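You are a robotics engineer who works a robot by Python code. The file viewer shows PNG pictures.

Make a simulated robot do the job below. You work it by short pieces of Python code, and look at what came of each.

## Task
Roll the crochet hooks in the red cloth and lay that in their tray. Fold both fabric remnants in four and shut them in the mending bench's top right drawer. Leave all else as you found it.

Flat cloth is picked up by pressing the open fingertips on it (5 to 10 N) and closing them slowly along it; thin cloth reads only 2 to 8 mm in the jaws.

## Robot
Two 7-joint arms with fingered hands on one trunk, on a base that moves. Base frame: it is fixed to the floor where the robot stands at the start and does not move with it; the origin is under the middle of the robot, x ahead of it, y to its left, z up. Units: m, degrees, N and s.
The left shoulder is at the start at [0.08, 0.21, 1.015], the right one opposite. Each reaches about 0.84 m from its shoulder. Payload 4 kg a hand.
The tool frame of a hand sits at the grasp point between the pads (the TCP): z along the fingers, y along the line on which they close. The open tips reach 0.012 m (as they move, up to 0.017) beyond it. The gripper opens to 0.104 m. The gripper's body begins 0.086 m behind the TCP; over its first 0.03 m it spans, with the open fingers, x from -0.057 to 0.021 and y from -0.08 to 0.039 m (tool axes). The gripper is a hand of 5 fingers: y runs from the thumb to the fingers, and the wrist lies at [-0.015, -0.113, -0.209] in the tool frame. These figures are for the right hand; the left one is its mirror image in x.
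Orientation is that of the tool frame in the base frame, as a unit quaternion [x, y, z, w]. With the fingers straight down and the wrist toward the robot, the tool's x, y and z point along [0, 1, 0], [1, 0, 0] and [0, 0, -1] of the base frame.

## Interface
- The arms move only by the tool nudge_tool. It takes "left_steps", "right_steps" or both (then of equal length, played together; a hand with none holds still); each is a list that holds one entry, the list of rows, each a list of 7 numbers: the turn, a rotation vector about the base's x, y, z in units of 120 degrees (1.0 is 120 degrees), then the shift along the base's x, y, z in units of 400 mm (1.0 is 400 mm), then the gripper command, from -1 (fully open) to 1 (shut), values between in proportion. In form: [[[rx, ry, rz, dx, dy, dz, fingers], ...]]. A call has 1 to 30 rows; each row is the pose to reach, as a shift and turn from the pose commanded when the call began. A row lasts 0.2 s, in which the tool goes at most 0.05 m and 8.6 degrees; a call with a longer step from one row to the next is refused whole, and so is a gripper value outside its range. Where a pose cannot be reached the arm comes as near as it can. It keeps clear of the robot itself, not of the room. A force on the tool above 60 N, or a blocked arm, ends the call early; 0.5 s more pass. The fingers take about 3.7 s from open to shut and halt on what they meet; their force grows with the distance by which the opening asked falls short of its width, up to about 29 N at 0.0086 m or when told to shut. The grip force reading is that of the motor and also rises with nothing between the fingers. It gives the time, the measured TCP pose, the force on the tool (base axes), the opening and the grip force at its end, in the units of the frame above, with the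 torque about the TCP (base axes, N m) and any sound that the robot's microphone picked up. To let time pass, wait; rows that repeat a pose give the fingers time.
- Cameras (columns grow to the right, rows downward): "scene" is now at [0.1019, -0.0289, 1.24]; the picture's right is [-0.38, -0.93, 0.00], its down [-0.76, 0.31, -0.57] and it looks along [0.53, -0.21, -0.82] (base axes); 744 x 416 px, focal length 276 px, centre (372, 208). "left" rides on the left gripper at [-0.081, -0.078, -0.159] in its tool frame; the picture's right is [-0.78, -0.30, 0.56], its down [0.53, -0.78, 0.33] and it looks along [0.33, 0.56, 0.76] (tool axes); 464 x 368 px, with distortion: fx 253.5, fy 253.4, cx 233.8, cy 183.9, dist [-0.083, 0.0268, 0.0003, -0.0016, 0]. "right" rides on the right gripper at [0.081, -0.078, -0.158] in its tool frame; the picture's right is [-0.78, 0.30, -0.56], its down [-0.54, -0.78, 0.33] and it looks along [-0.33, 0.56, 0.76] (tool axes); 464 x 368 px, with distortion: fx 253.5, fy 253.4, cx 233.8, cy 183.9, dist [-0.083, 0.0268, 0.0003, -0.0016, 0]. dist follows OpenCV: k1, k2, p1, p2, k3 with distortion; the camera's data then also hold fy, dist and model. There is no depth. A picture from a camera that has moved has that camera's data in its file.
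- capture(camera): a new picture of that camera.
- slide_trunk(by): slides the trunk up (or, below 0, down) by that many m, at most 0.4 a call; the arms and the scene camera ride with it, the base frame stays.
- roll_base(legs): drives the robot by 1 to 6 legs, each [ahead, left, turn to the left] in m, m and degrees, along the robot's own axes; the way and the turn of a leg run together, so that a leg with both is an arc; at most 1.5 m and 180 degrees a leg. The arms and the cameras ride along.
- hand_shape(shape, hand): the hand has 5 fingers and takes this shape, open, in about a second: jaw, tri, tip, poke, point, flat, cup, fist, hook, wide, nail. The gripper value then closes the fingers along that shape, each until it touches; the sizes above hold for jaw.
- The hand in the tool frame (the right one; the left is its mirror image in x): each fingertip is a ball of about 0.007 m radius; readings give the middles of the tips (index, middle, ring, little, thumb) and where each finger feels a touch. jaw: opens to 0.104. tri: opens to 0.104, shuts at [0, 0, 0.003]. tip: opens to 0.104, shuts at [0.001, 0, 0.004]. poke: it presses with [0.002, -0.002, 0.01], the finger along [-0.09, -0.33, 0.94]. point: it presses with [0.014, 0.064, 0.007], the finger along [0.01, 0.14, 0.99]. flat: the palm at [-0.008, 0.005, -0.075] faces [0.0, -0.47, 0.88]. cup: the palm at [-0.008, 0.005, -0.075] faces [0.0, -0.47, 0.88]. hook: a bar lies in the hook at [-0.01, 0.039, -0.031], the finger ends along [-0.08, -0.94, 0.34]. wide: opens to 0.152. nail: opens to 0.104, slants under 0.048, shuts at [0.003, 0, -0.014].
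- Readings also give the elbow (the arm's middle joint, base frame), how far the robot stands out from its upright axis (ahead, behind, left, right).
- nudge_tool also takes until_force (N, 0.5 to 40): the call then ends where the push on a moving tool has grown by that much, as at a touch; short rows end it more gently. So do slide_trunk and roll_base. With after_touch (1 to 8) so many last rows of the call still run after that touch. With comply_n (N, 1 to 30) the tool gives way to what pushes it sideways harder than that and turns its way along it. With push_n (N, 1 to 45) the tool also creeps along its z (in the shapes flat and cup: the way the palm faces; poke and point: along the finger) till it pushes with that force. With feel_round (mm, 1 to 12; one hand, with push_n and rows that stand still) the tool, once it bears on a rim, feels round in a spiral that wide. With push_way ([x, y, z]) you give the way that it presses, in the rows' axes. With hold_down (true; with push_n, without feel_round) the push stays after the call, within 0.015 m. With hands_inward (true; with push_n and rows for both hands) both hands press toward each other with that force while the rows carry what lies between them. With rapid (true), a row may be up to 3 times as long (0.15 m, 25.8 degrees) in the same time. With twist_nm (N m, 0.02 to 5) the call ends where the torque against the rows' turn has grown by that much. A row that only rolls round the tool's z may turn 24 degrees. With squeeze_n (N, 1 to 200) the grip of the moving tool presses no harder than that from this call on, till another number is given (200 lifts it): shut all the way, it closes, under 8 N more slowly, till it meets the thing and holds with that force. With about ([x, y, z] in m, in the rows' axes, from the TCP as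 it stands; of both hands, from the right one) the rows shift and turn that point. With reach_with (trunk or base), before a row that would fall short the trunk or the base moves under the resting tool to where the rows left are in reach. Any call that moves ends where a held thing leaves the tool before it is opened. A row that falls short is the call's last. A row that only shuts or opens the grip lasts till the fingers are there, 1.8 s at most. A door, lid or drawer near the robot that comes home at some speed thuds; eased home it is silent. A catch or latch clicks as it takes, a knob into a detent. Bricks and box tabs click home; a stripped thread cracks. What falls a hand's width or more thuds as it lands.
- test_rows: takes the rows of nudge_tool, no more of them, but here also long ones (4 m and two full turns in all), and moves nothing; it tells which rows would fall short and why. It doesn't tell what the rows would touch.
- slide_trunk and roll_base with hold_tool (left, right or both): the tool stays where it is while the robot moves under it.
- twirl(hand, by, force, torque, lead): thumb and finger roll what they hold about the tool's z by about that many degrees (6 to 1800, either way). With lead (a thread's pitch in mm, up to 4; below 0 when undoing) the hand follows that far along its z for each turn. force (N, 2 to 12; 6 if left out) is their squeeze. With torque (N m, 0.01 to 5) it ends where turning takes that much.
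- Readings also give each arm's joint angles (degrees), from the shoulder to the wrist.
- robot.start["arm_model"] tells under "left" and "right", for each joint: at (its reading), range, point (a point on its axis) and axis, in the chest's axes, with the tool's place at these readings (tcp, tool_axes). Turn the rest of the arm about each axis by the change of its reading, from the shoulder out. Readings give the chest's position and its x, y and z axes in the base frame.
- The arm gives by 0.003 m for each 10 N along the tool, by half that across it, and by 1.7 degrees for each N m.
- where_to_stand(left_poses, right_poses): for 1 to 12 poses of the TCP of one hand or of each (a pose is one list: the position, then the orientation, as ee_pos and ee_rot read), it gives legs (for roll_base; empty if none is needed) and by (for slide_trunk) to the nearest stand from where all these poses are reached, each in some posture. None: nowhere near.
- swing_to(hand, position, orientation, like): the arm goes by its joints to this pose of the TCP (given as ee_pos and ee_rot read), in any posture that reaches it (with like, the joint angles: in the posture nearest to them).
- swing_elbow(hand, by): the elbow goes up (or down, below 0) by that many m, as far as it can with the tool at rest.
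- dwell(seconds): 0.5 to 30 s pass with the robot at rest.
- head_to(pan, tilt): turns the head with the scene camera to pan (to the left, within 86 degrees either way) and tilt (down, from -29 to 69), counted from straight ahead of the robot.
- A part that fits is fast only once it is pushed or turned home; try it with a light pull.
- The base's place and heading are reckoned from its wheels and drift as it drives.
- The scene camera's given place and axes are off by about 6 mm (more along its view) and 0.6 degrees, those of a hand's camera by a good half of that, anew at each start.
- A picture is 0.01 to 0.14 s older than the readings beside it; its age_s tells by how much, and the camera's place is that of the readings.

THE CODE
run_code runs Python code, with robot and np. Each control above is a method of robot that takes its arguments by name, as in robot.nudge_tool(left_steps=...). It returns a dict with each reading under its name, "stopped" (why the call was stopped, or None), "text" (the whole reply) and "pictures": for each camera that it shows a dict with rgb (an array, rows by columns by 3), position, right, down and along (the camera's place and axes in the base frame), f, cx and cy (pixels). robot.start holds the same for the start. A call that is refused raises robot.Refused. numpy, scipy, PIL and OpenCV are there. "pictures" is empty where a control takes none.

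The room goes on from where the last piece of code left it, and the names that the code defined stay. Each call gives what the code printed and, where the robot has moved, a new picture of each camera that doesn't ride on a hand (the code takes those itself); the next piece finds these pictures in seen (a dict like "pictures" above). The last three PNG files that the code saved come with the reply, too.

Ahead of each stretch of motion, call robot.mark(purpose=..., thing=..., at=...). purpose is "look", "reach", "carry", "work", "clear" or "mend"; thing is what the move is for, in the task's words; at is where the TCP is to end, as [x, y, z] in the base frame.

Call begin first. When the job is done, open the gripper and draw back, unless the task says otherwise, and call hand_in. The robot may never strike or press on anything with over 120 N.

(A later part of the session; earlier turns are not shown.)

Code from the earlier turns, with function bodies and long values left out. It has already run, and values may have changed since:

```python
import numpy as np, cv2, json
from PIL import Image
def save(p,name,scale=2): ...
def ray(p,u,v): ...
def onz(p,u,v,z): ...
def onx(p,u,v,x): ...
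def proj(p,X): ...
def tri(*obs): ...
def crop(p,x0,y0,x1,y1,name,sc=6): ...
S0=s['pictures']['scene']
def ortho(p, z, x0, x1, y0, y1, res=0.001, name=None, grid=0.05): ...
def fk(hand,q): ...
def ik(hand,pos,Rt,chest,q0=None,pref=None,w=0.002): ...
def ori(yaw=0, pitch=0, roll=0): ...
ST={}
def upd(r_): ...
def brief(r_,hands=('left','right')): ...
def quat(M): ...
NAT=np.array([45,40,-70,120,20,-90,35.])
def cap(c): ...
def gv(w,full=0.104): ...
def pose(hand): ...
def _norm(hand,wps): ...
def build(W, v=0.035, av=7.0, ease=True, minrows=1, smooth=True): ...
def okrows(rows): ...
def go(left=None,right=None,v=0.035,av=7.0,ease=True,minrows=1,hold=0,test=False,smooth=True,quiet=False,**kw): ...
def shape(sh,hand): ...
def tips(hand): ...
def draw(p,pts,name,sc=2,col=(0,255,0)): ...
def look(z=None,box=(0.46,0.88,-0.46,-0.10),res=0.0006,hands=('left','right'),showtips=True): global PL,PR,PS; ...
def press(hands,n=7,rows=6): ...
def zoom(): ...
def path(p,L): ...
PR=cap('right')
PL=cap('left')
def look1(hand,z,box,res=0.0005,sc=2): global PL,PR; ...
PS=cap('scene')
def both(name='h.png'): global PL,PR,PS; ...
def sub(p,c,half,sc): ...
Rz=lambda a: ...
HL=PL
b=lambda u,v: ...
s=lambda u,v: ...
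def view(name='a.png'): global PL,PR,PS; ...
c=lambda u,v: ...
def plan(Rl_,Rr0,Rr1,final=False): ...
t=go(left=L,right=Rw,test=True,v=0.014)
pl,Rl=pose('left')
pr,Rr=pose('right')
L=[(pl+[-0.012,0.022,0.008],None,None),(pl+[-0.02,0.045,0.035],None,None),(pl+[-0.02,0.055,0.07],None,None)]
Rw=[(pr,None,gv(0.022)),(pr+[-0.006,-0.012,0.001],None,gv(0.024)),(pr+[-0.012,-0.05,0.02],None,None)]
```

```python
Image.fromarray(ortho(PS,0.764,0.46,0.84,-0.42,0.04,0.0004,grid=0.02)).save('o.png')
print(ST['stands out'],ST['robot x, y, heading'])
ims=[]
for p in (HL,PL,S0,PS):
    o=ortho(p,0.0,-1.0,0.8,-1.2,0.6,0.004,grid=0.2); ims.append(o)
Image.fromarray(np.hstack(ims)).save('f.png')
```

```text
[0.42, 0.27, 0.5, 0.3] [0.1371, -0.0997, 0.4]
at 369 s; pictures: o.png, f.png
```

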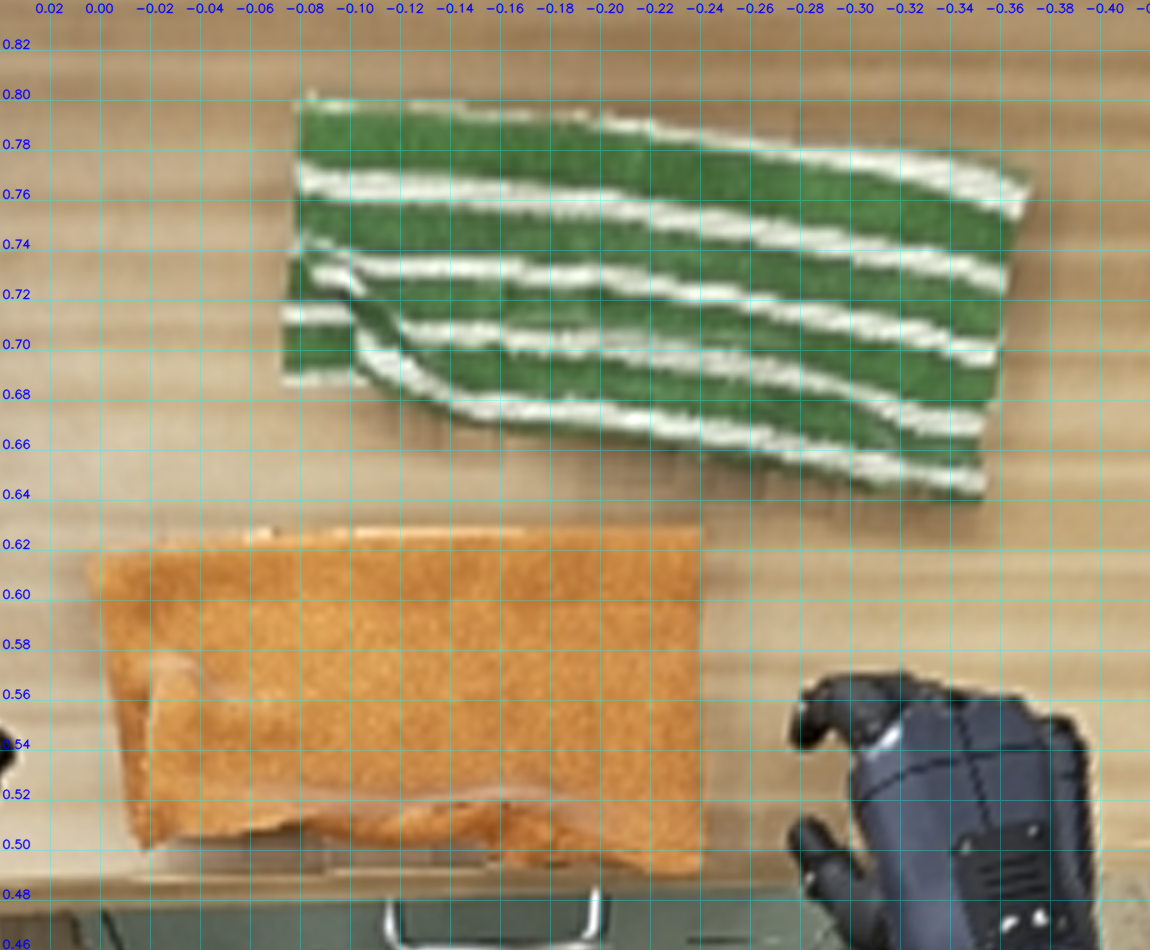

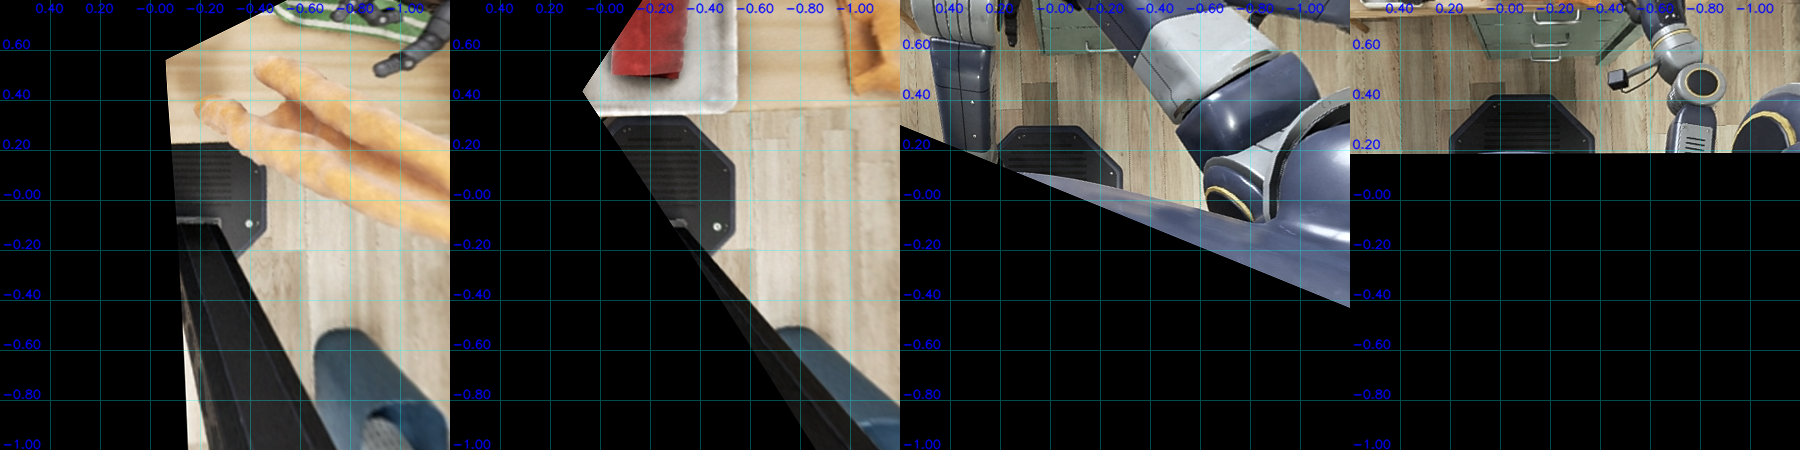

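```python
robot.mark(purpose='reach',thing='green fabric remnant (middle, for the second fold)',at=[0.718,-0.228,0.78])
pl,Rl=pose('left')
L=[((0.53,0.04,0.89),ori(-42,47)@Rz(85),None),((0.545,0.06,0.91),ori(-32,41)@Rz(40),None),((0.55,0.08,0.92),ori(-22,36),None)]
Rw=[((0.59,-0.28,0.85),ori(35,18),gv(0.04)),((0.69,-0.245,0.845),ori(66,4),gv(0.06)),((0.718,-0.228,0.805),ori(83),gv(0.066))]
t=go(left=L,right=Rw,test=True,av=7.5)
if t['text'].startswith('every row'):
    go(left=L,right=Rw,av=7.5)
    look1('right',0.765,(0.62,0.82,-0.40,-0.06),res=0.0004)
```

```text
every row is in reach
left fingertips at the last pose, as now bent (base frame): [[0.568, 0.073, 0.929], [0.524, 0.099, 0.956], [0.524, 0.118, 0.96], [0.524, 0.13, 0.965], [0.535, 0.086, 0.905]]
right fingertips at the last pose, as now bent (base frame): [[0.72, -0.21, 0.801], [0.726, -0.233, 0.852], [0.742, -0.238, 0.862], [0.753, -0.24, 0.868], [0.716, -0.248, 0.802]]
t 373.4 stopped None {}
  left pos [0.5496 0.0801 0.9195] F [0.8, -0.5, 2.6] w 0.0299 gf 0.0 q [95.7, 69.5, -136.3, 125.2, 128.9, 23.8, -77.2] elb [0.17, 0.394, 1.115]
  right pos [ 0.7187 -0.228   0.8048] F [-0.7, -0.8, -0.7] w 0.0683 gf 0.1 q [1.8, 46.9, 4.9, 45.0, 33.2, -90.0, -87.7] elb [0.419, -0.314, 0.987]
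  extra {"left joints allow a turn about the tool's z of": [290.0, -150.0], "right joints allow a turn about the tool's z of": [190.0, -30.0]}
at 373 s; pictures: scene, h.png, o.png
```

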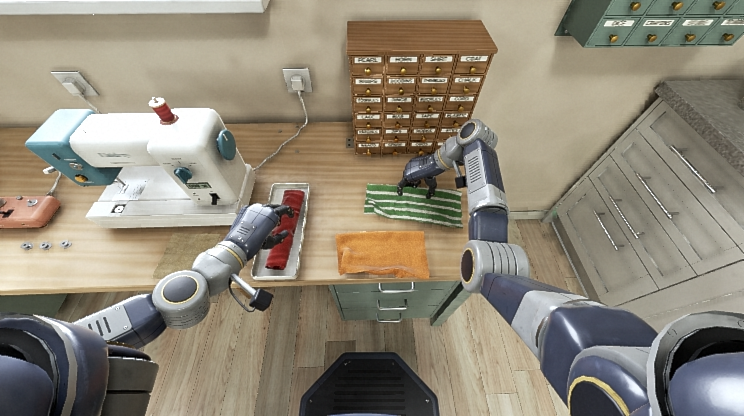

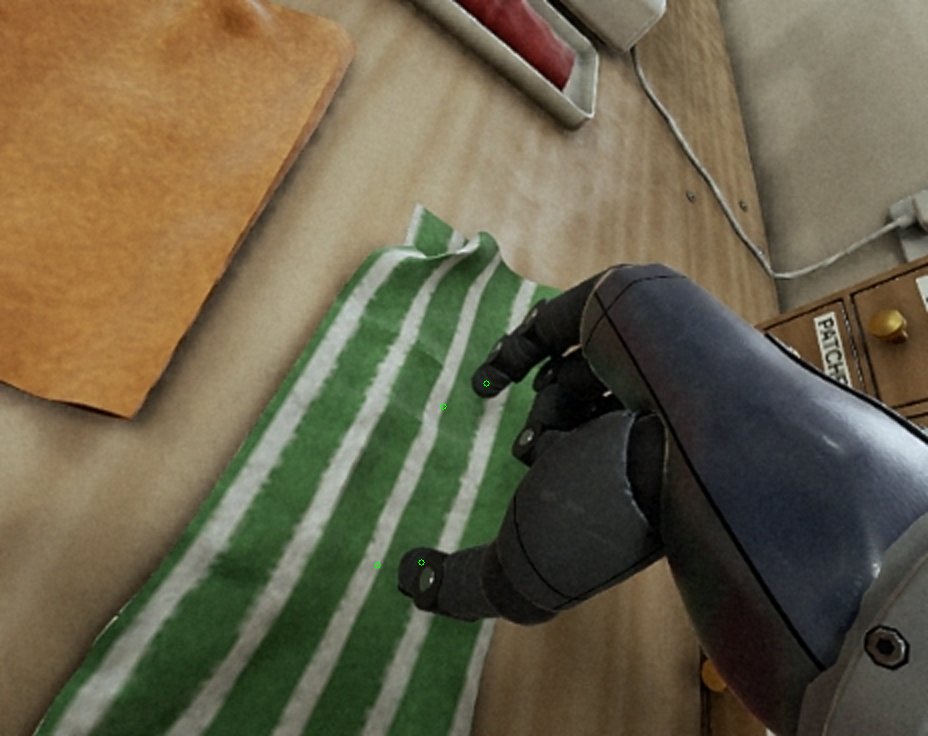

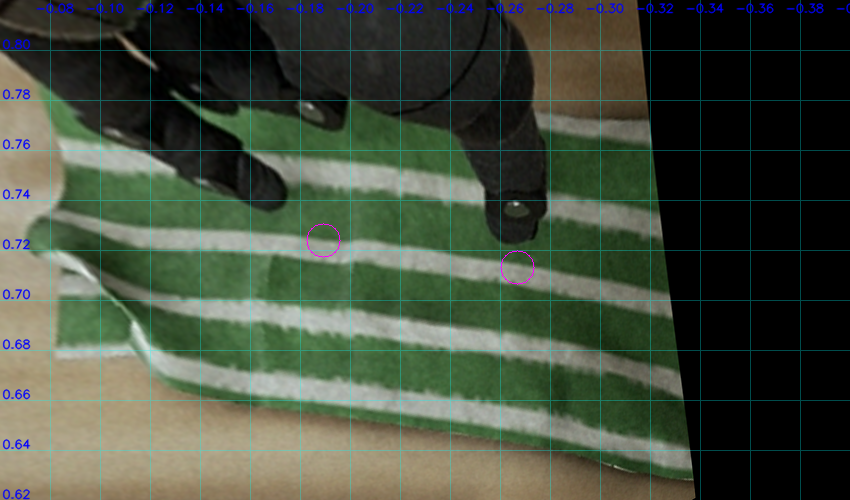

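```python
go(right=[((0.717,-0.2268,0.778),ori(83),None)],v=0.012)
robot.mark(purpose='work',thing='green fabric remnant (pinch at the middle)',at=[0.717,-0.227,0.772])
press(['right'],7,6)
go(right=[(None,None,gv(0.024))],minrows=12,push_n=7,squeeze_n=14)
look1('right',0.765,(0.62,0.82,-0.40,-0.06),res=0.0004)
crop(cap('scene'),340,160,490,250,'s.png',7)
```

```text
t 374.8 stopped None {}
  right pos [ 0.7172 -0.2268  0.778 ] F [0.0, -1.6, -0.5] w 0.0683 gf 0.1 q [1.9, 46.4, 5.0, 40.6, 33.5, -86.2, -90.5] elb [0.417, -0.314, 0.985]
  extra {"right joints allow a turn about the tool's z of": [190.0, -20.0]}
t 376.5 stopped None {}
  right pos [ 0.7175 -0.2272  0.7723] F [0.4, -1.6, 6.0] w 0.0435 gf 1.3 q [2.0, 46.4, 5.0, 39.4, 33.5, -85.1, -91.1] elb [0.417, -0.314, 0.985]
  extra {'left_mean force': [0.32, -0.48, 2.02], 'right_mean force': [0.05, -1.18, 4.01], "right joints allow a turn about the tool's z of": [180.0, -20.0]}
t 383.4 stopped None {}
  right pos [ 0.7181 -0.2256  0.773 ] F [-0.2, 0.2, 11.1] w 0.0238 gf 0.2 q [1.9, 46.7, 5.0, 38.9, 33.7, -84.9, -91.2] elb [0.418, -0.314, 0.986]
  extra {'left_mean force': [-0.31, -0.47, 2.13], 'right_mean force': [-0.46, -0.77, 6.84], "right joints allow a turn about the tool's z of": [180.0, -20.0]}
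at 383 s; pictures: scene, h.png, o.png, s.png
```

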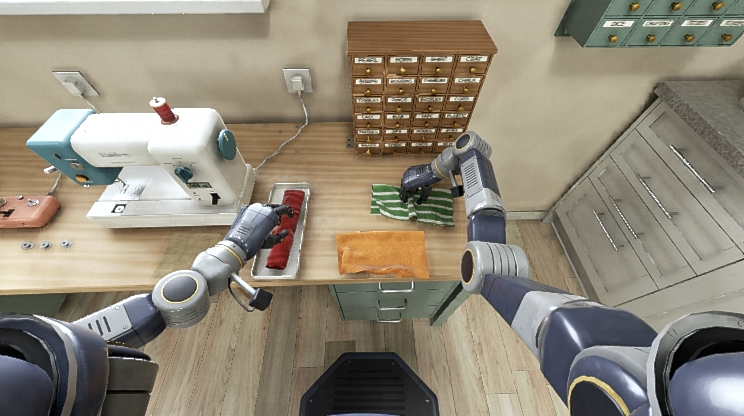

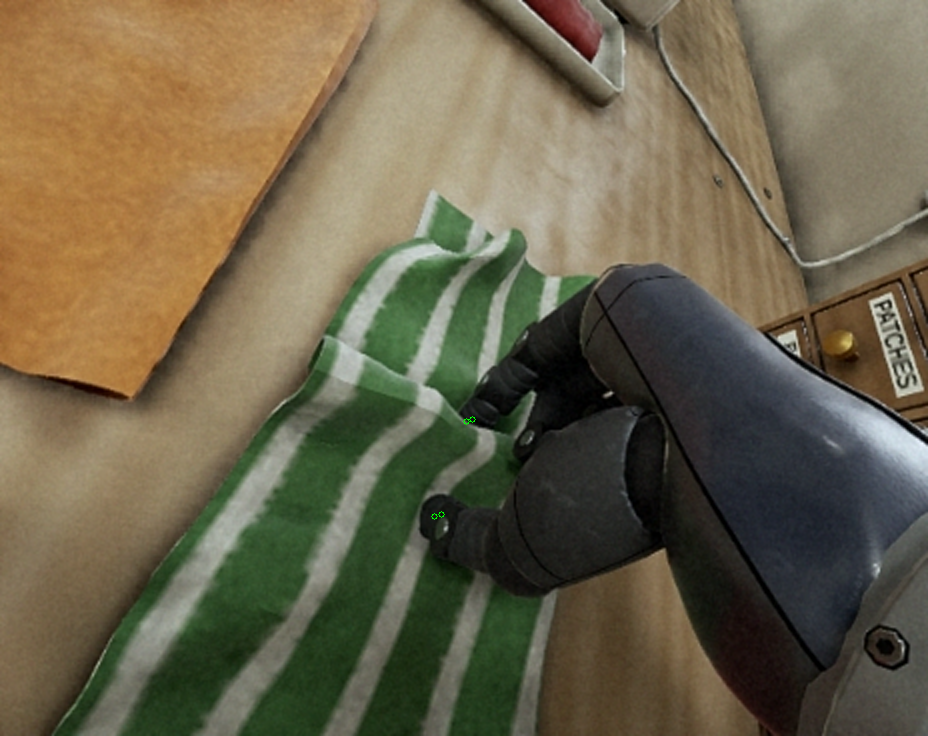

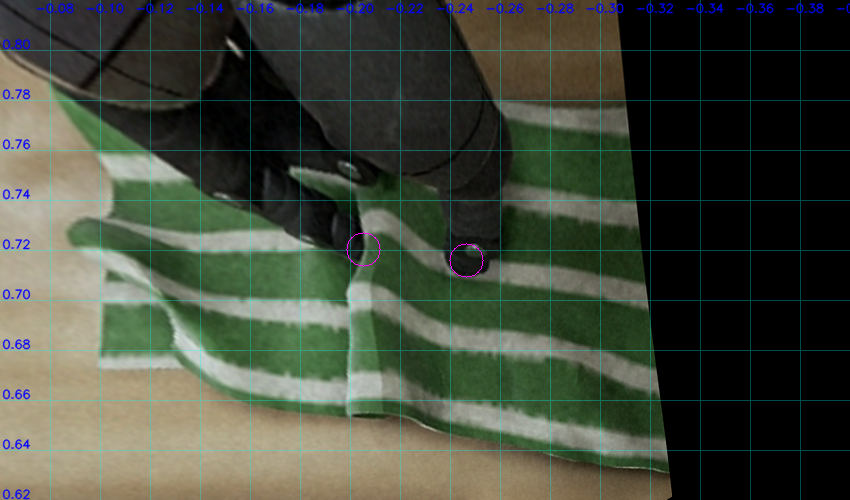

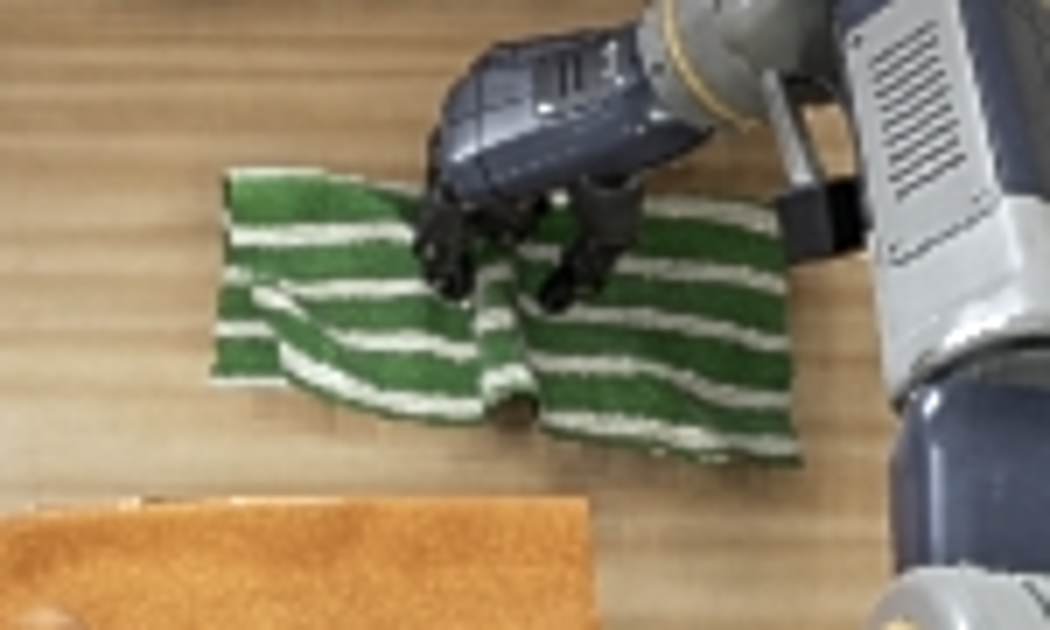

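```python
r=go(right=[(None,None,1.0)],minrows=4,hold=3,push_n=5,squeeze_n=14)
if r['right_gripper_width']>0.004:
    robot.mark(purpose='work',thing='green fabric remnant (second fold)',at=[0.70,-0.227,0.96])
    go(right=[((0.717,-0.227,0.80),None,None),((0.715,-0.227,0.85),None,None)],v=[0.008,0.014])
both(); crop(PS,340,130,490,250,'s.png',7)
```

```text
t 385.7 stopped None {}
  right pos [ 0.7183 -0.2269  0.7719] F [0.7, -0.9, 4.3] w 0.0085 gf 14.2 q [2.1, 46.6, 5.0, 38.9, 33.7, -84.9, -91.4] elb [0.418, -0.315, 0.986]
  extra {'left_mean force': [-0.19, -0.38, 2.24], 'right_mean force': [-0.34, -2.25, 4.48], "right joints allow a turn about the tool's z of": [180.0, -20.0]}
t 388.1 stopped None {}
  right pos [ 0.7132 -0.227   0.8469] F [-1.2, -1.8, -0.5] w 0.0082 gf 14.0 q [1.7, 47.4, 4.8, 52.2, 33.8, -96.4, -83.1] elb [0.42, -0.314, 0.988]
  extra {"right joints allow a turn about the tool's z of": [200.0, -40.0]}
at 388 s; pictures: scene, h.png, s.png
```

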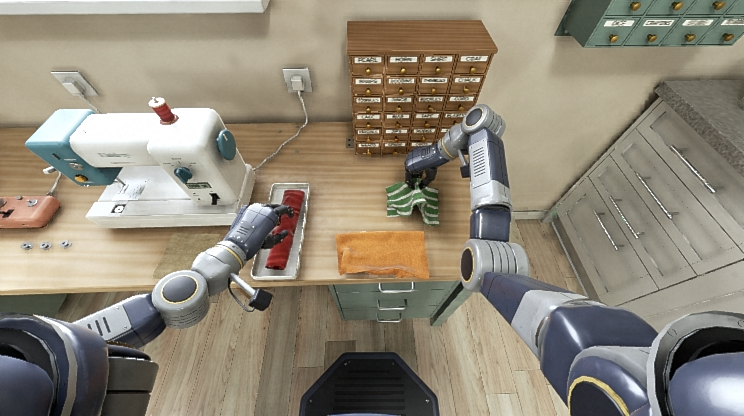

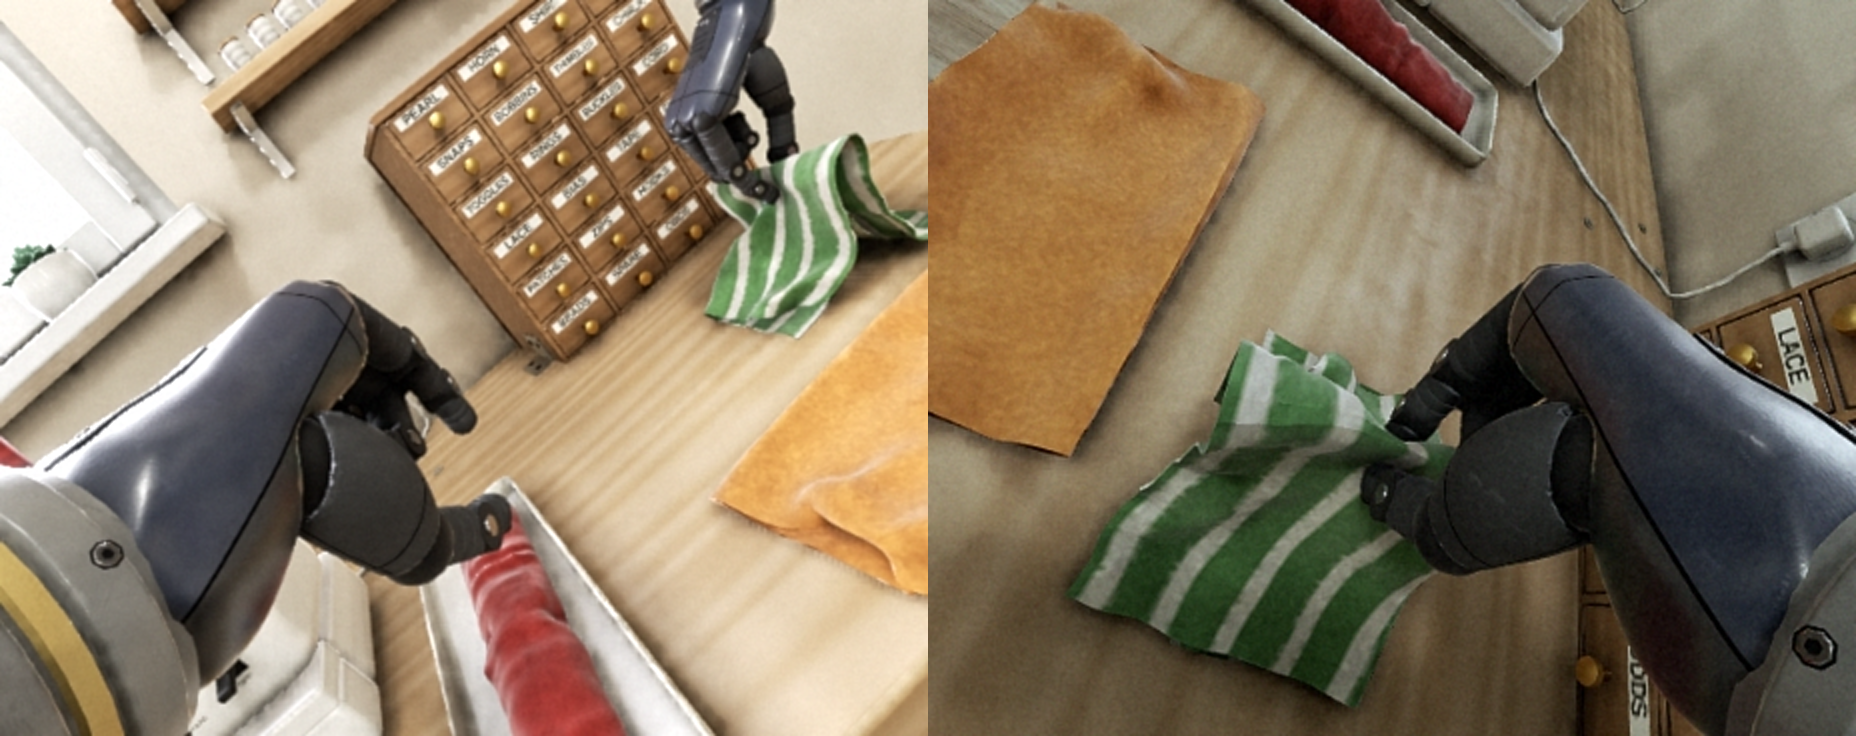

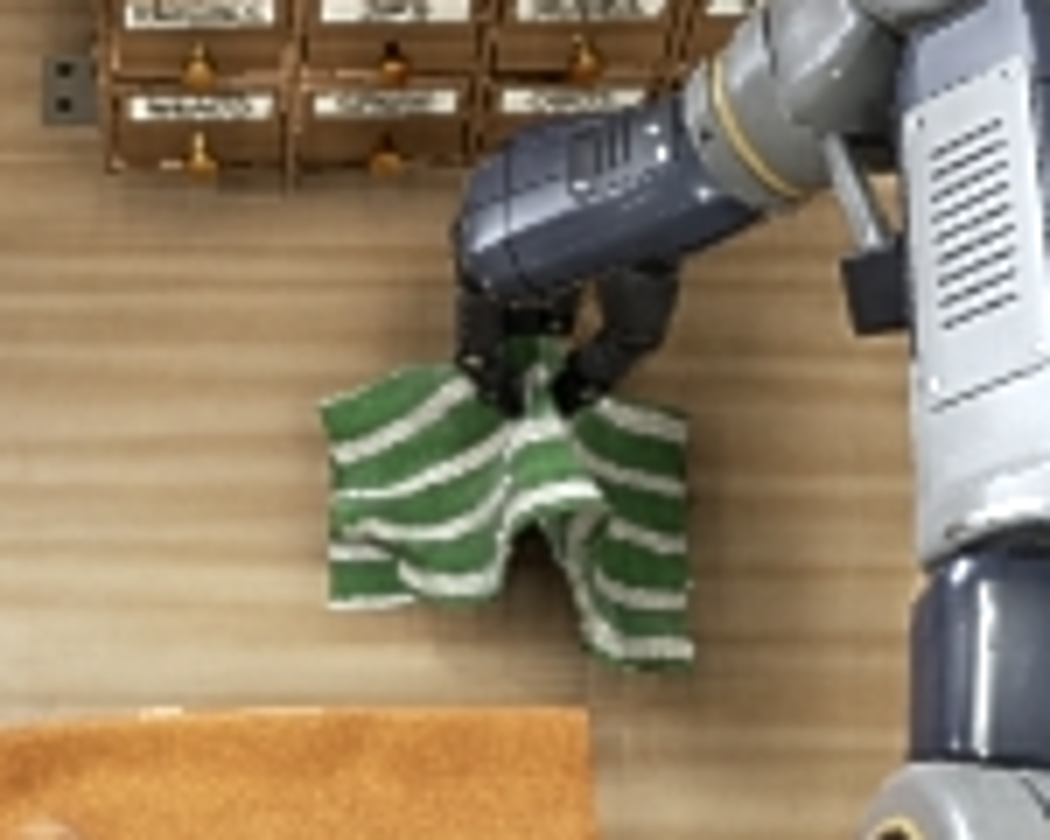

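```python
robot.mark(purpose='carry',thing='green fabric remnant',at=[0.68,-0.33,0.98])
Rw=[((0.71,-0.228,0.925),ori(80,3),None),((0.68,-0.31,0.975),ori(55,12),None)]
t=go(right=Rw,test=True,v=0.02)
if t['text'].startswith('every row'):
    go(right=Rw,v=0.02,av=5)
    both(); crop(PS,380,110,530,240,'s.png',7)
```

```text
every row is in reach
right fingertips at the last pose, as now bent (base frame): [[0.683, -0.303, 0.974], [0.678, -0.327, 1.032], [0.69, -0.34, 1.038], [0.699, -0.347, 1.042], [0.675, -0.317, 0.971]]
t 391.0 stopped None {}
  right pos [ 0.68   -0.3099  0.9743] F [1.1, 0.0, -0.9] w 0.0082 gf 14.4 q [8.1, 41.7, 17.0, 84.9, 38.6, -107.8, -59.1] elb [0.398, -0.329, 0.97]
  extra {"right joints allow a turn about the tool's z of": [250.0, -130.0]}
at 391 s; pictures: scene, h.png, s.png
```

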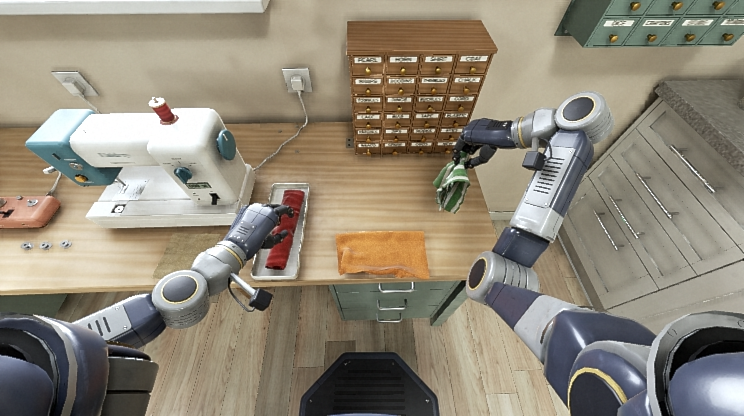

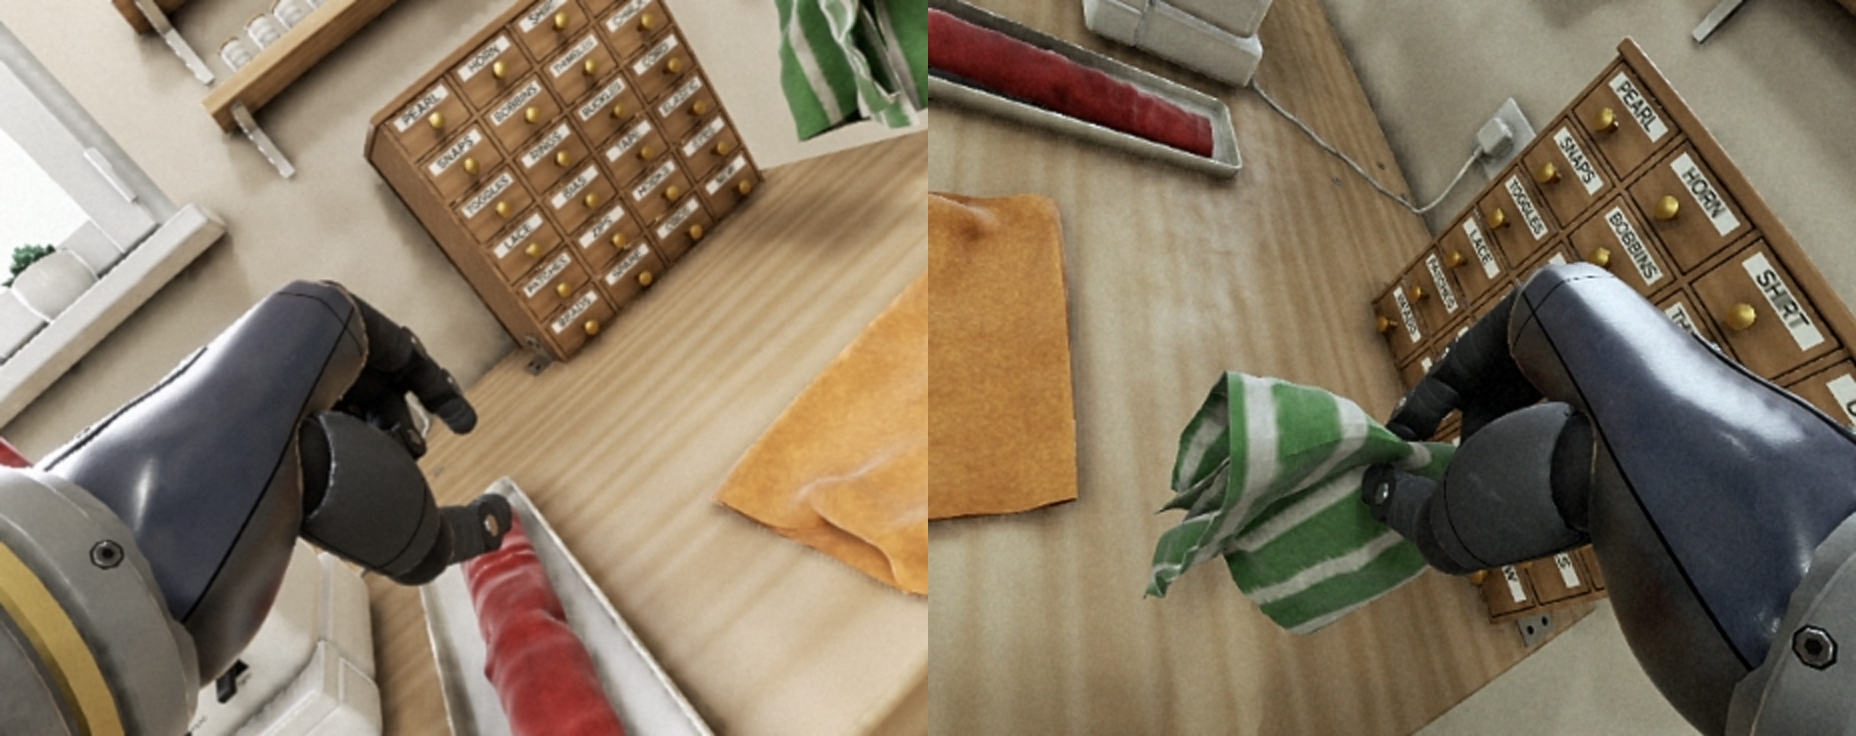

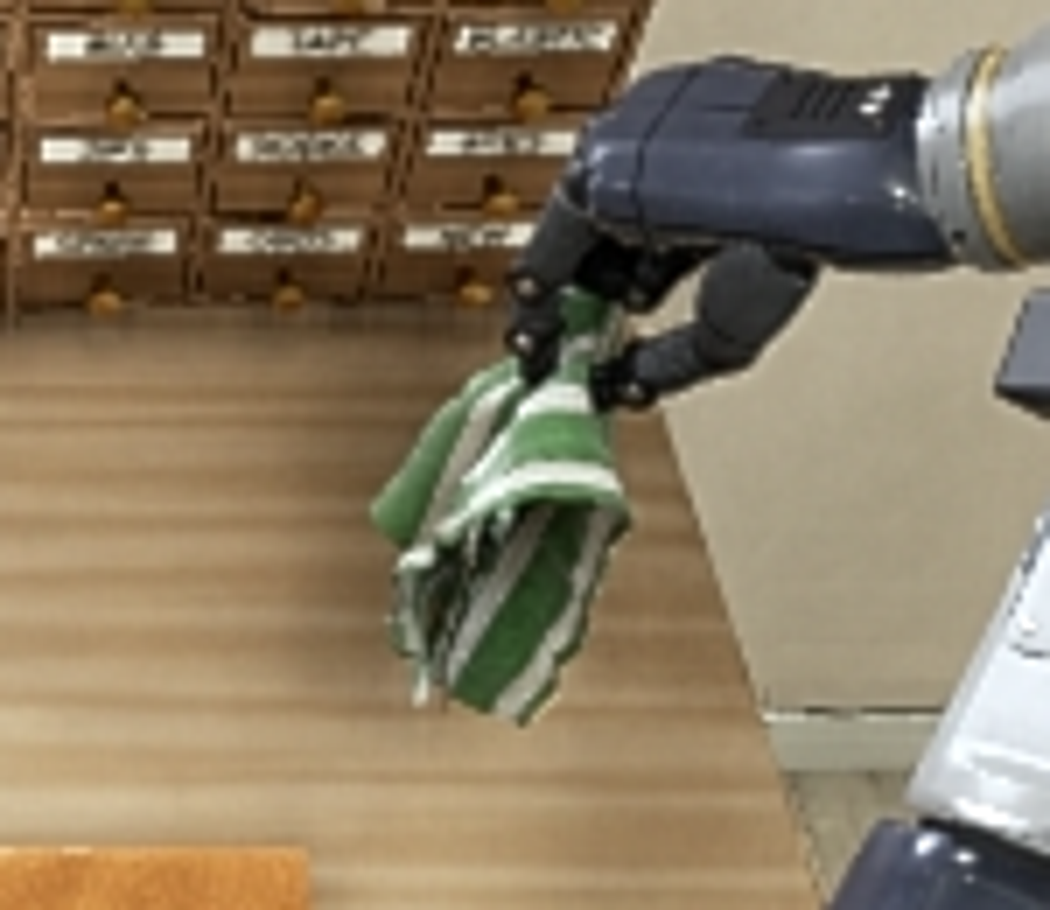

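```python
P7=lambda p,M:[*map(float,p),*map(float,quat(M))]
lp=[P7((0.51,-0.17,0.617),ori(0,65)),P7((0.36,-0.17,0.617),ori(0,65)),P7((0.21,-0.17,0.617),ori(0,65)),P7((0.555,-0.128,0.772),ori(-90,0))]
rp=[P7((0.36,-0.12,0.72),ori(80,0)),P7((0.36,-0.27,0.57),ori(80,15))]
r=robot.where_to_stand(left_poses=lp,right_poses=rp); print({k:v for k,v in r.items() if k in('text','legs','by')})
for bx,by,cz in [(-0.06,-0.25,1.0),(-0.08,-0.25,0.98),(-0.08,-0.20,0.98),(-0.12,-0.25,0.98)]:
    ch=np.array([bx,by,cz]); print(ch)
    for nm,h_,p_,M in [('h0','left',(0.51,-0.17,0.617),ori(0,65)),('h1','left',(0.21,-0.17,0.617),ori(0,65)),('orL','left',(0.555,-0.128,0.772),ori(-90,0)),('orR','right',(0.555,-0.128,0.772),ori(90,0)),('d0','right',(0.36,-0.12,0.72),ori(80,0)),('d1','right',(0.36,-0.27,0.57),ori(80,15))]:
        q,e,ea,pts=ik(h_,np.array(p_),M,ch,NAT[h_] if isinstance(NAT,dict) else NAT)
        print('  ',nm,np.round(q),round(e,3),np.round(pts[3],2),np.round(pts[5],2))
```

```text
{'text': 'legs: [[0.0, -0.15, 0.0], [0.0, 0.0, 15.0]]\nby: -0.2', 'legs': [[0.0, -0.15, 0.0], [0.0, 0.0, 15.0]], 'by': -0.2}
[-0.06 -0.25  1.  ]
   h0 [  24.   45. -126.   65.  -60.  -85.  136.] 0.0 [0.21 0.07 0.8 ] [ 0.27 -0.16  0.6 ]
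   h1 [ -57.  -30.  -21.   85. -117.  -90.  124.] 0.0 [-0.07  0.1   0.75] [-0.03 -0.16  0.6 ]
   orL [ 14.  72. -36.  39.  72. -96. -75.] 0.0 [0.29 0.04 0.89] [ 0.57 -0.01  0.98]
   orR [-19.  83. -31.  11.  65. -78. -69.] 0.0 [ 0.3  -0.37  0.95] [ 0.57 -0.24  0.98]
   d0 [  4.  54. -62.  86.  58. -74. -14.] 0.0 [ 0.25 -0.49  0.82] [ 0.36 -0.23  0.93]
   d1 [ 48.  20. -69.  84.  66. -68. -69.] 0.0 [ 0.07 -0.54  0.72] [ 0.35 -0.43  0.74]
[-0.08 -0.25  0.98]
   h0 [  25.   47. -123.   66.  -60.  -81.  134.] 0.0 [0.2  0.07 0.78] [ 0.27 -0.16  0.6 ]
   h1 [ -56.  -32.  -18.   90. -118.  -85.  122.] 0.0 [-0.09  0.11  0.73] [-0.03 -0.16  0.6 ]
   orL [ 10.  78. -34.  28.  71. -96. -79.] 0.0 [0.28 0.02 0.9 ] [ 0.57 -0.01  0.98]
   orR [-20.  89. -29.   3.  64. -77. -72.] 0.008 [ 0.28 -0.37  0.96] [ 0.56 -0.25  0.98]
   d0 [  2.  57. -59.  82.  61. -76. -16.] 0.0 [ 0.24 -0.49  0.81] [ 0.36 -0.23  0.93]
   d1 [ 42.  24. -65.  83.  68. -68. -66.] 0.0 [ 0.07 -0.55  0.7 ] [ 0.35 -0.43  0.74]
[-0.08 -0.2   0.98]
   h0 [  14.   45. -116.   62.  -58.  -82.  131.] 0.0 [0.21 0.08 0.77] [ 0.27 -0.16  0.6 ]
   h1 [ -46.  -24.  -28.   86. -119.  -84.  117.] 0.0 [-0.09  0.12  0.71] [-0.03 -0.16  0.6 ]
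   orL [  5.  78. -34.  28.  70. -93. -75.] 0.0 [0.29 0.05 0.9 ] [ 0.57 -0.01  0.98]
   orR [-14.  87. -30.   8.  65. -82. -73.] 0.0 [ 0.29 -0.34  0.95] [ 0.57 -0.24  0.98]
   d0 [ 11.  54. -59.  89.  63. -79. -20.] 0.0 [ 0.23 -0.47  0.8 ] [ 0.36 -0.23  0.93]
   d1 [ 49.  23. -62.  83.  70. -75. -72.] 0.0 [ 0.06 -0.51  0.7 ] [ 0.35 -0.43  0.74]
[-0.12 -0.25  0.98]
   h0 [  20.   49. -118.   58.  -59.  -76.  137.] 0.0 [0.17 0.06 0.79] [ 0.27 -0.16  0.6 ]
   h1 [  33.   29. -146.   85.  -73. -114.  116.] 0.042 [0.09 0.06 0.73] [-0.  -0.2  0.6]
   orL [  3.  89. -28.   3.  65. -91. -91.] 0.008 [ 0.26 -0.01  0.96] [ 0.56 -0.01  0.98]
   orR [-19.  88. -29.   3.  64. -74. -73.] 0.032 [ 0.24 -0.37  0.96] [ 0.52 -0.26  0.98]
   d0 [ -0.  60. -55.  73.  63. -75. -23.] 0.0 [ 0.21 -0.47  0.82] [ 0.36 -0.23  0.93]
   d1 [ 32.  31. -57.  74.  72. -67. -68.] 0.0 [ 0.07 -0.55  0.72] [ 0.35 -0.43  0.74]
at 391 s; pictures: scene
```

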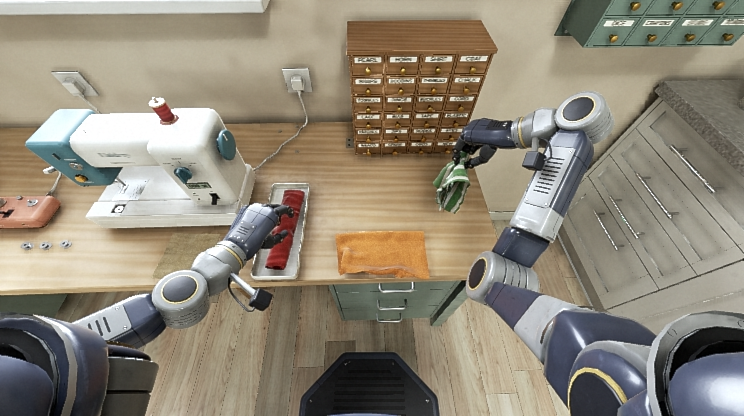

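```python
S=seen['scene']
for nm,uv,z in [('cab foot far',(548,212),0.08),('cab foot near',(612,335),0.08),('top corner',(657,88),0.9),('top edge',(743,160),0.9),('leg',(437,325),0.0)]:
    print(nm,np.round(onz(S,*uv,z),2))
ch=np.array([-0.08,-0.25,1.045]); seed=np.array([26,31.8,-57.6,81.7,5.3,-68.9,36.6])
for yaw in (0,-15,-25):
  q=seed.copy()
  for x in (0.44,0.51,0.44,0.36,0.28,0.21):
    q,e,ea,pts=ik('left',np.array([x,-0.165,0.617]),ori(yaw,62),ch,q,pref=seed)
    print(yaw,x,np.round(q),round(e,3),np.round(pts[3],2),np.round(pts[5],2))
```

```text
cab foot far [ 1.16 -1.14  0.08]
cab foot near [ 0.48 -1.18  0.08]
top corner [ 1.11 -1.06  0.9 ]
top edge [ 0.77 -1.09  0.9 ]
leg [ 0.54 -0.42  0.  ]
0 0.44 [  30.   37. -130.   64.  -66.  -86.  136.] 0.0 [0.16 0.07 0.82] [ 0.2  -0.15  0.62]
0 0.51 [  22.   38. -116.   52.  -68.  -75.  141.] 0.0 [0.17 0.05 0.82] [ 0.27 -0.15  0.62]
0 0.44 [  30.   37. -130.   64.  -66.  -86.  136.] 0.0 [0.16 0.07 0.82] [ 0.2  -0.15  0.62]
0 0.36 [  31.   37. -144.   72.  -61. -101.  135.] 0.0 [0.16 0.07 0.82] [ 0.12 -0.15  0.62]
0 0.28 [  24.   30. -146.   72.  -60. -114.  131.] 0.023 [0.14 0.04 0.79] [ 0.05 -0.18  0.61]
0 0.21 [  30.   18. -146.   66.  -70. -114.  128.] 0.055 [0.09 0.02 0.77] [ 0.   -0.21  0.59]
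-15 0.44 [ 31.  -7. -36.  65. -17.  40.  11.] 0.0 [-0.05 -0.06  0.75] [ 0.21 -0.09  0.62]
-15 0.51 [ 25.  10. -46.  53.  10.  39.  -2.] 0.0 [ 0.03 -0.01  0.75] [ 0.28 -0.09  0.62]
-15 0.44 [ 31.  -7. -36.  65. -17.  40.  11.] 0.0 [-0.05 -0.06  0.75] [ 0.21 -0.09  0.62]
-15 0.36 [ 15. -21. -17.  74. -20.  45.  11.] 0.0 [-0.12 -0.07  0.77] [ 0.13 -0.09  0.62]
-15 0.28 [  6. -33. -11.  79. -16.  52.   6.] 0.0 [-0.18 -0.06  0.8 ] [ 0.05 -0.09  0.62]
-15 0.21 [  2. -42. -10.  80. -12.  60.   1.] 0.0 [-0.22 -0.04  0.83] [-0.02 -0.09  0.62]
-25 0.44 [ 33.  -4. -31.  64. -38.  46.  31.] 0.0 [-0.04 -0.05  0.75] [ 0.23 -0.05  0.62]
-25 0.51 [ 37.  15. -58.  50.  -4.  42.  16.] 0.0 [0.04 0.01 0.75] [ 0.3  -0.05  0.62]
-25 0.44 [ 33.  -4. -31.  64. -38.  46.  31.] 0.0 [-0.04 -0.05  0.75] [ 0.23 -0.05  0.62]
-25 0.36 [  8. -18.  -7.  74. -36.  49.  28.] 0.0 [-0.11 -0.05  0.76] [ 0.15 -0.05  0.62]
-25 0.28 [ -4. -30.  -1.  79. -25.  53.  18.] 0.0 [-0.17 -0.03  0.8 ] [ 0.07 -0.05  0.62]
-25 0.21 [ -8. -40.  -2.  81. -18.  59.  10.] 0.0 [-0.21 -0.01  0.83] [ 0.   -0.05  0.62]
at 391 s; pictures: none, as the robot has not moved
```

```python
robot.mark(purpose='carry',thing='green fabric remnant (to the drawer)',at=[0.38,-0.48,0.82])
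go(right=[((0.595,-0.33,0.98),ori(50,12),None)],v=0.025)
brief(robot.roll_base(legs=[[-0.218,-0.148,0.0]])); print(ST['robot x, y, heading'])
brief(robot.slide_trunk(by=-0.16)); print(ST['chest position'])
both()
```

```text
t 393.0 stopped None {}
  right pos [ 0.5948 -0.3298  0.9808] F [-0.4, -2.3, -1.3] w 0.0082 gf 14.3 q [15.5, 30.3, 14.4, 105.7, 45.7, -114.6, -51.4] elb [0.344, -0.34, 0.937]
  extra {"right joints allow a turn about the tool's z of": [270.0, -160.0]}
t 395.2 stopped None {}
  left pos [ 0.3325 -0.0673  0.9186] F [0.1, 0.6, 1.2] w 0.0299 gf 0.1 q [95.5, 69.6, -136.0, 125.0, 129.1, 23.7, -77.2] elb [-0.05, 0.244, 1.115]
  right pos [ 0.3794 -0.4772  0.9796] F [-1.0, -3.4, -0.9] w 0.0082 gf 13.6 q [15.4, 30.1, 14.6, 105.6, 45.6, -114.2, -51.3] elb [0.125, -0.489, 0.937]
[-0.0901, -0.2489, 0.4]
t 397.9 stopped None {}
  left pos [ 0.3295 -0.0689  0.7607] F [0.9, 0.3, 1.3] w 0.0299 gf 0.1 q [95.6, 69.6, -136.0, 125.1, 129.1, 23.6, -77.3] elb [-0.051, 0.244, 0.956]
  right pos [ 0.3764 -0.4789  0.8216] F [-0.3, -1.6, -0.6] w 0.0082 gf 14.1 q [15.3, 30.2, 14.8, 105.8, 45.6, -114.3, -51.2] elb [0.125, -0.49, 0.777]
[-0.0851, -0.2497, 1.0463]
at 399 s; pictures: scene, h.png
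```

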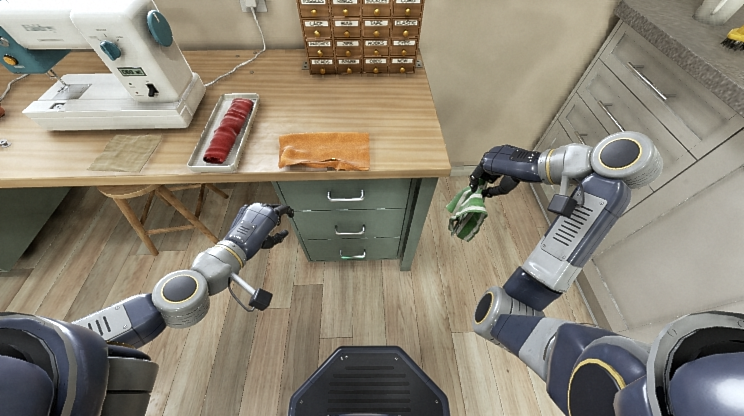

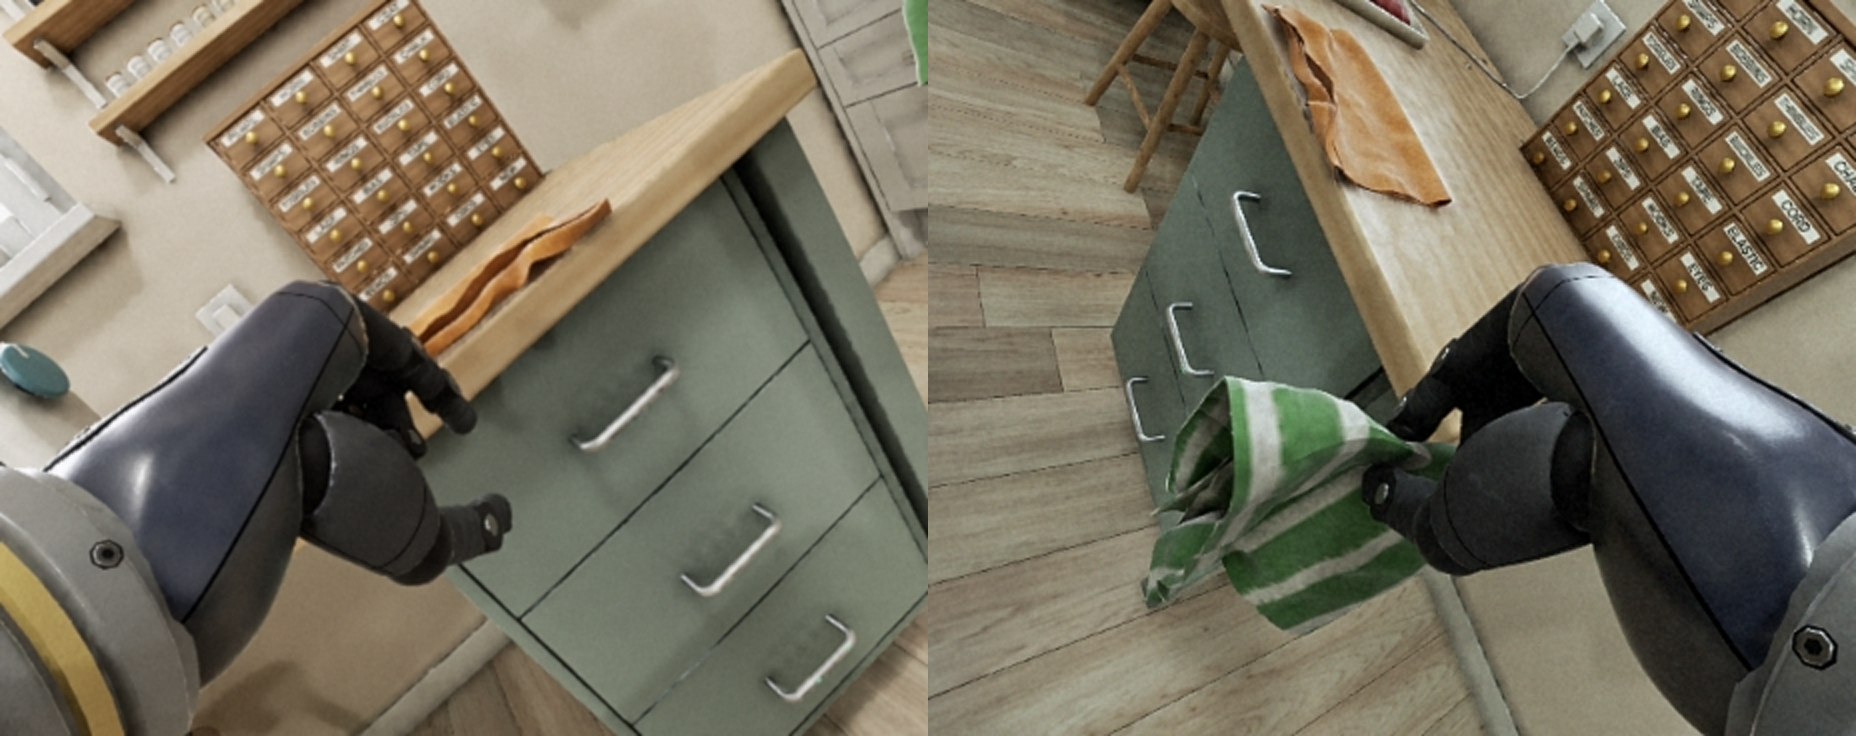

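```python
l=lambda u,v:(PL,u/2-.5,v/2-.5); r_=lambda u,v:(PR,(u-928)/2-.5,v/2-.5)
print('bar L',tri(l(589,448),r_(1236,197)))
print('bar R',tri(l(674,371),r_(1260,267)))
print('root L',tri(l(573,438),r_(1258,197)))
print('root R',tri(l(662,360),r_(1290,273)))
print('orange R fold',tri(l(545,213),r_(1451,203)),onz(*r_(1451,203),0.763),onz(*r_(1337,178),0.763),onz(*r_(1263,6),0.763))
for nm,uv in dict(dl=(520,618),dr=(809,341),tr=(722,178)).items(): print(nm,onx(*l(*uv),0.527))
Image.fromarray(np.hstack([cv2.resize(PL['rgb'][160:240,270:350],None,fx=10,fy=10,interpolation=cv2.INTER_CUBIC),cv2.resize(PR['rgb'][80:160,130:210],None,fx=10,fy=10,interpolation=cv2.INTER_CUBIC)])).save('a.png')
```

```text
bar L (array([ 0.499 , -0.1272,  0.6229]), [0.0017659923622104082, 0.001765992362210364])
bar R (array([ 0.4988, -0.2189,  0.6234]), [0.0013353636236410687, 0.0013353636236410062])
root L (array([ 0.5231, -0.1246,  0.626 ]), [0.0008701457486626007, 0.000870145748662666])
root R (array([ 0.528 , -0.2254,  0.6239]), [0.00144871249459533, 0.0014487124945951634])
orange R fold (array([ 0.6124, -0.2461,  0.7714]), [0.0024980528020805055, 0.0024980528020807405]) [ 0.6344 -0.23    0.763 ] [ 0.4874 -0.243   0.763 ] [ 0.4909 -0.0186  0.763 ]
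dl [0.527  0.0148 0.5223]
dr [ 0.527  -0.3539  0.532 ]
tr [ 0.527  -0.357   0.7098]
at 399 s; pictures: a.png
```

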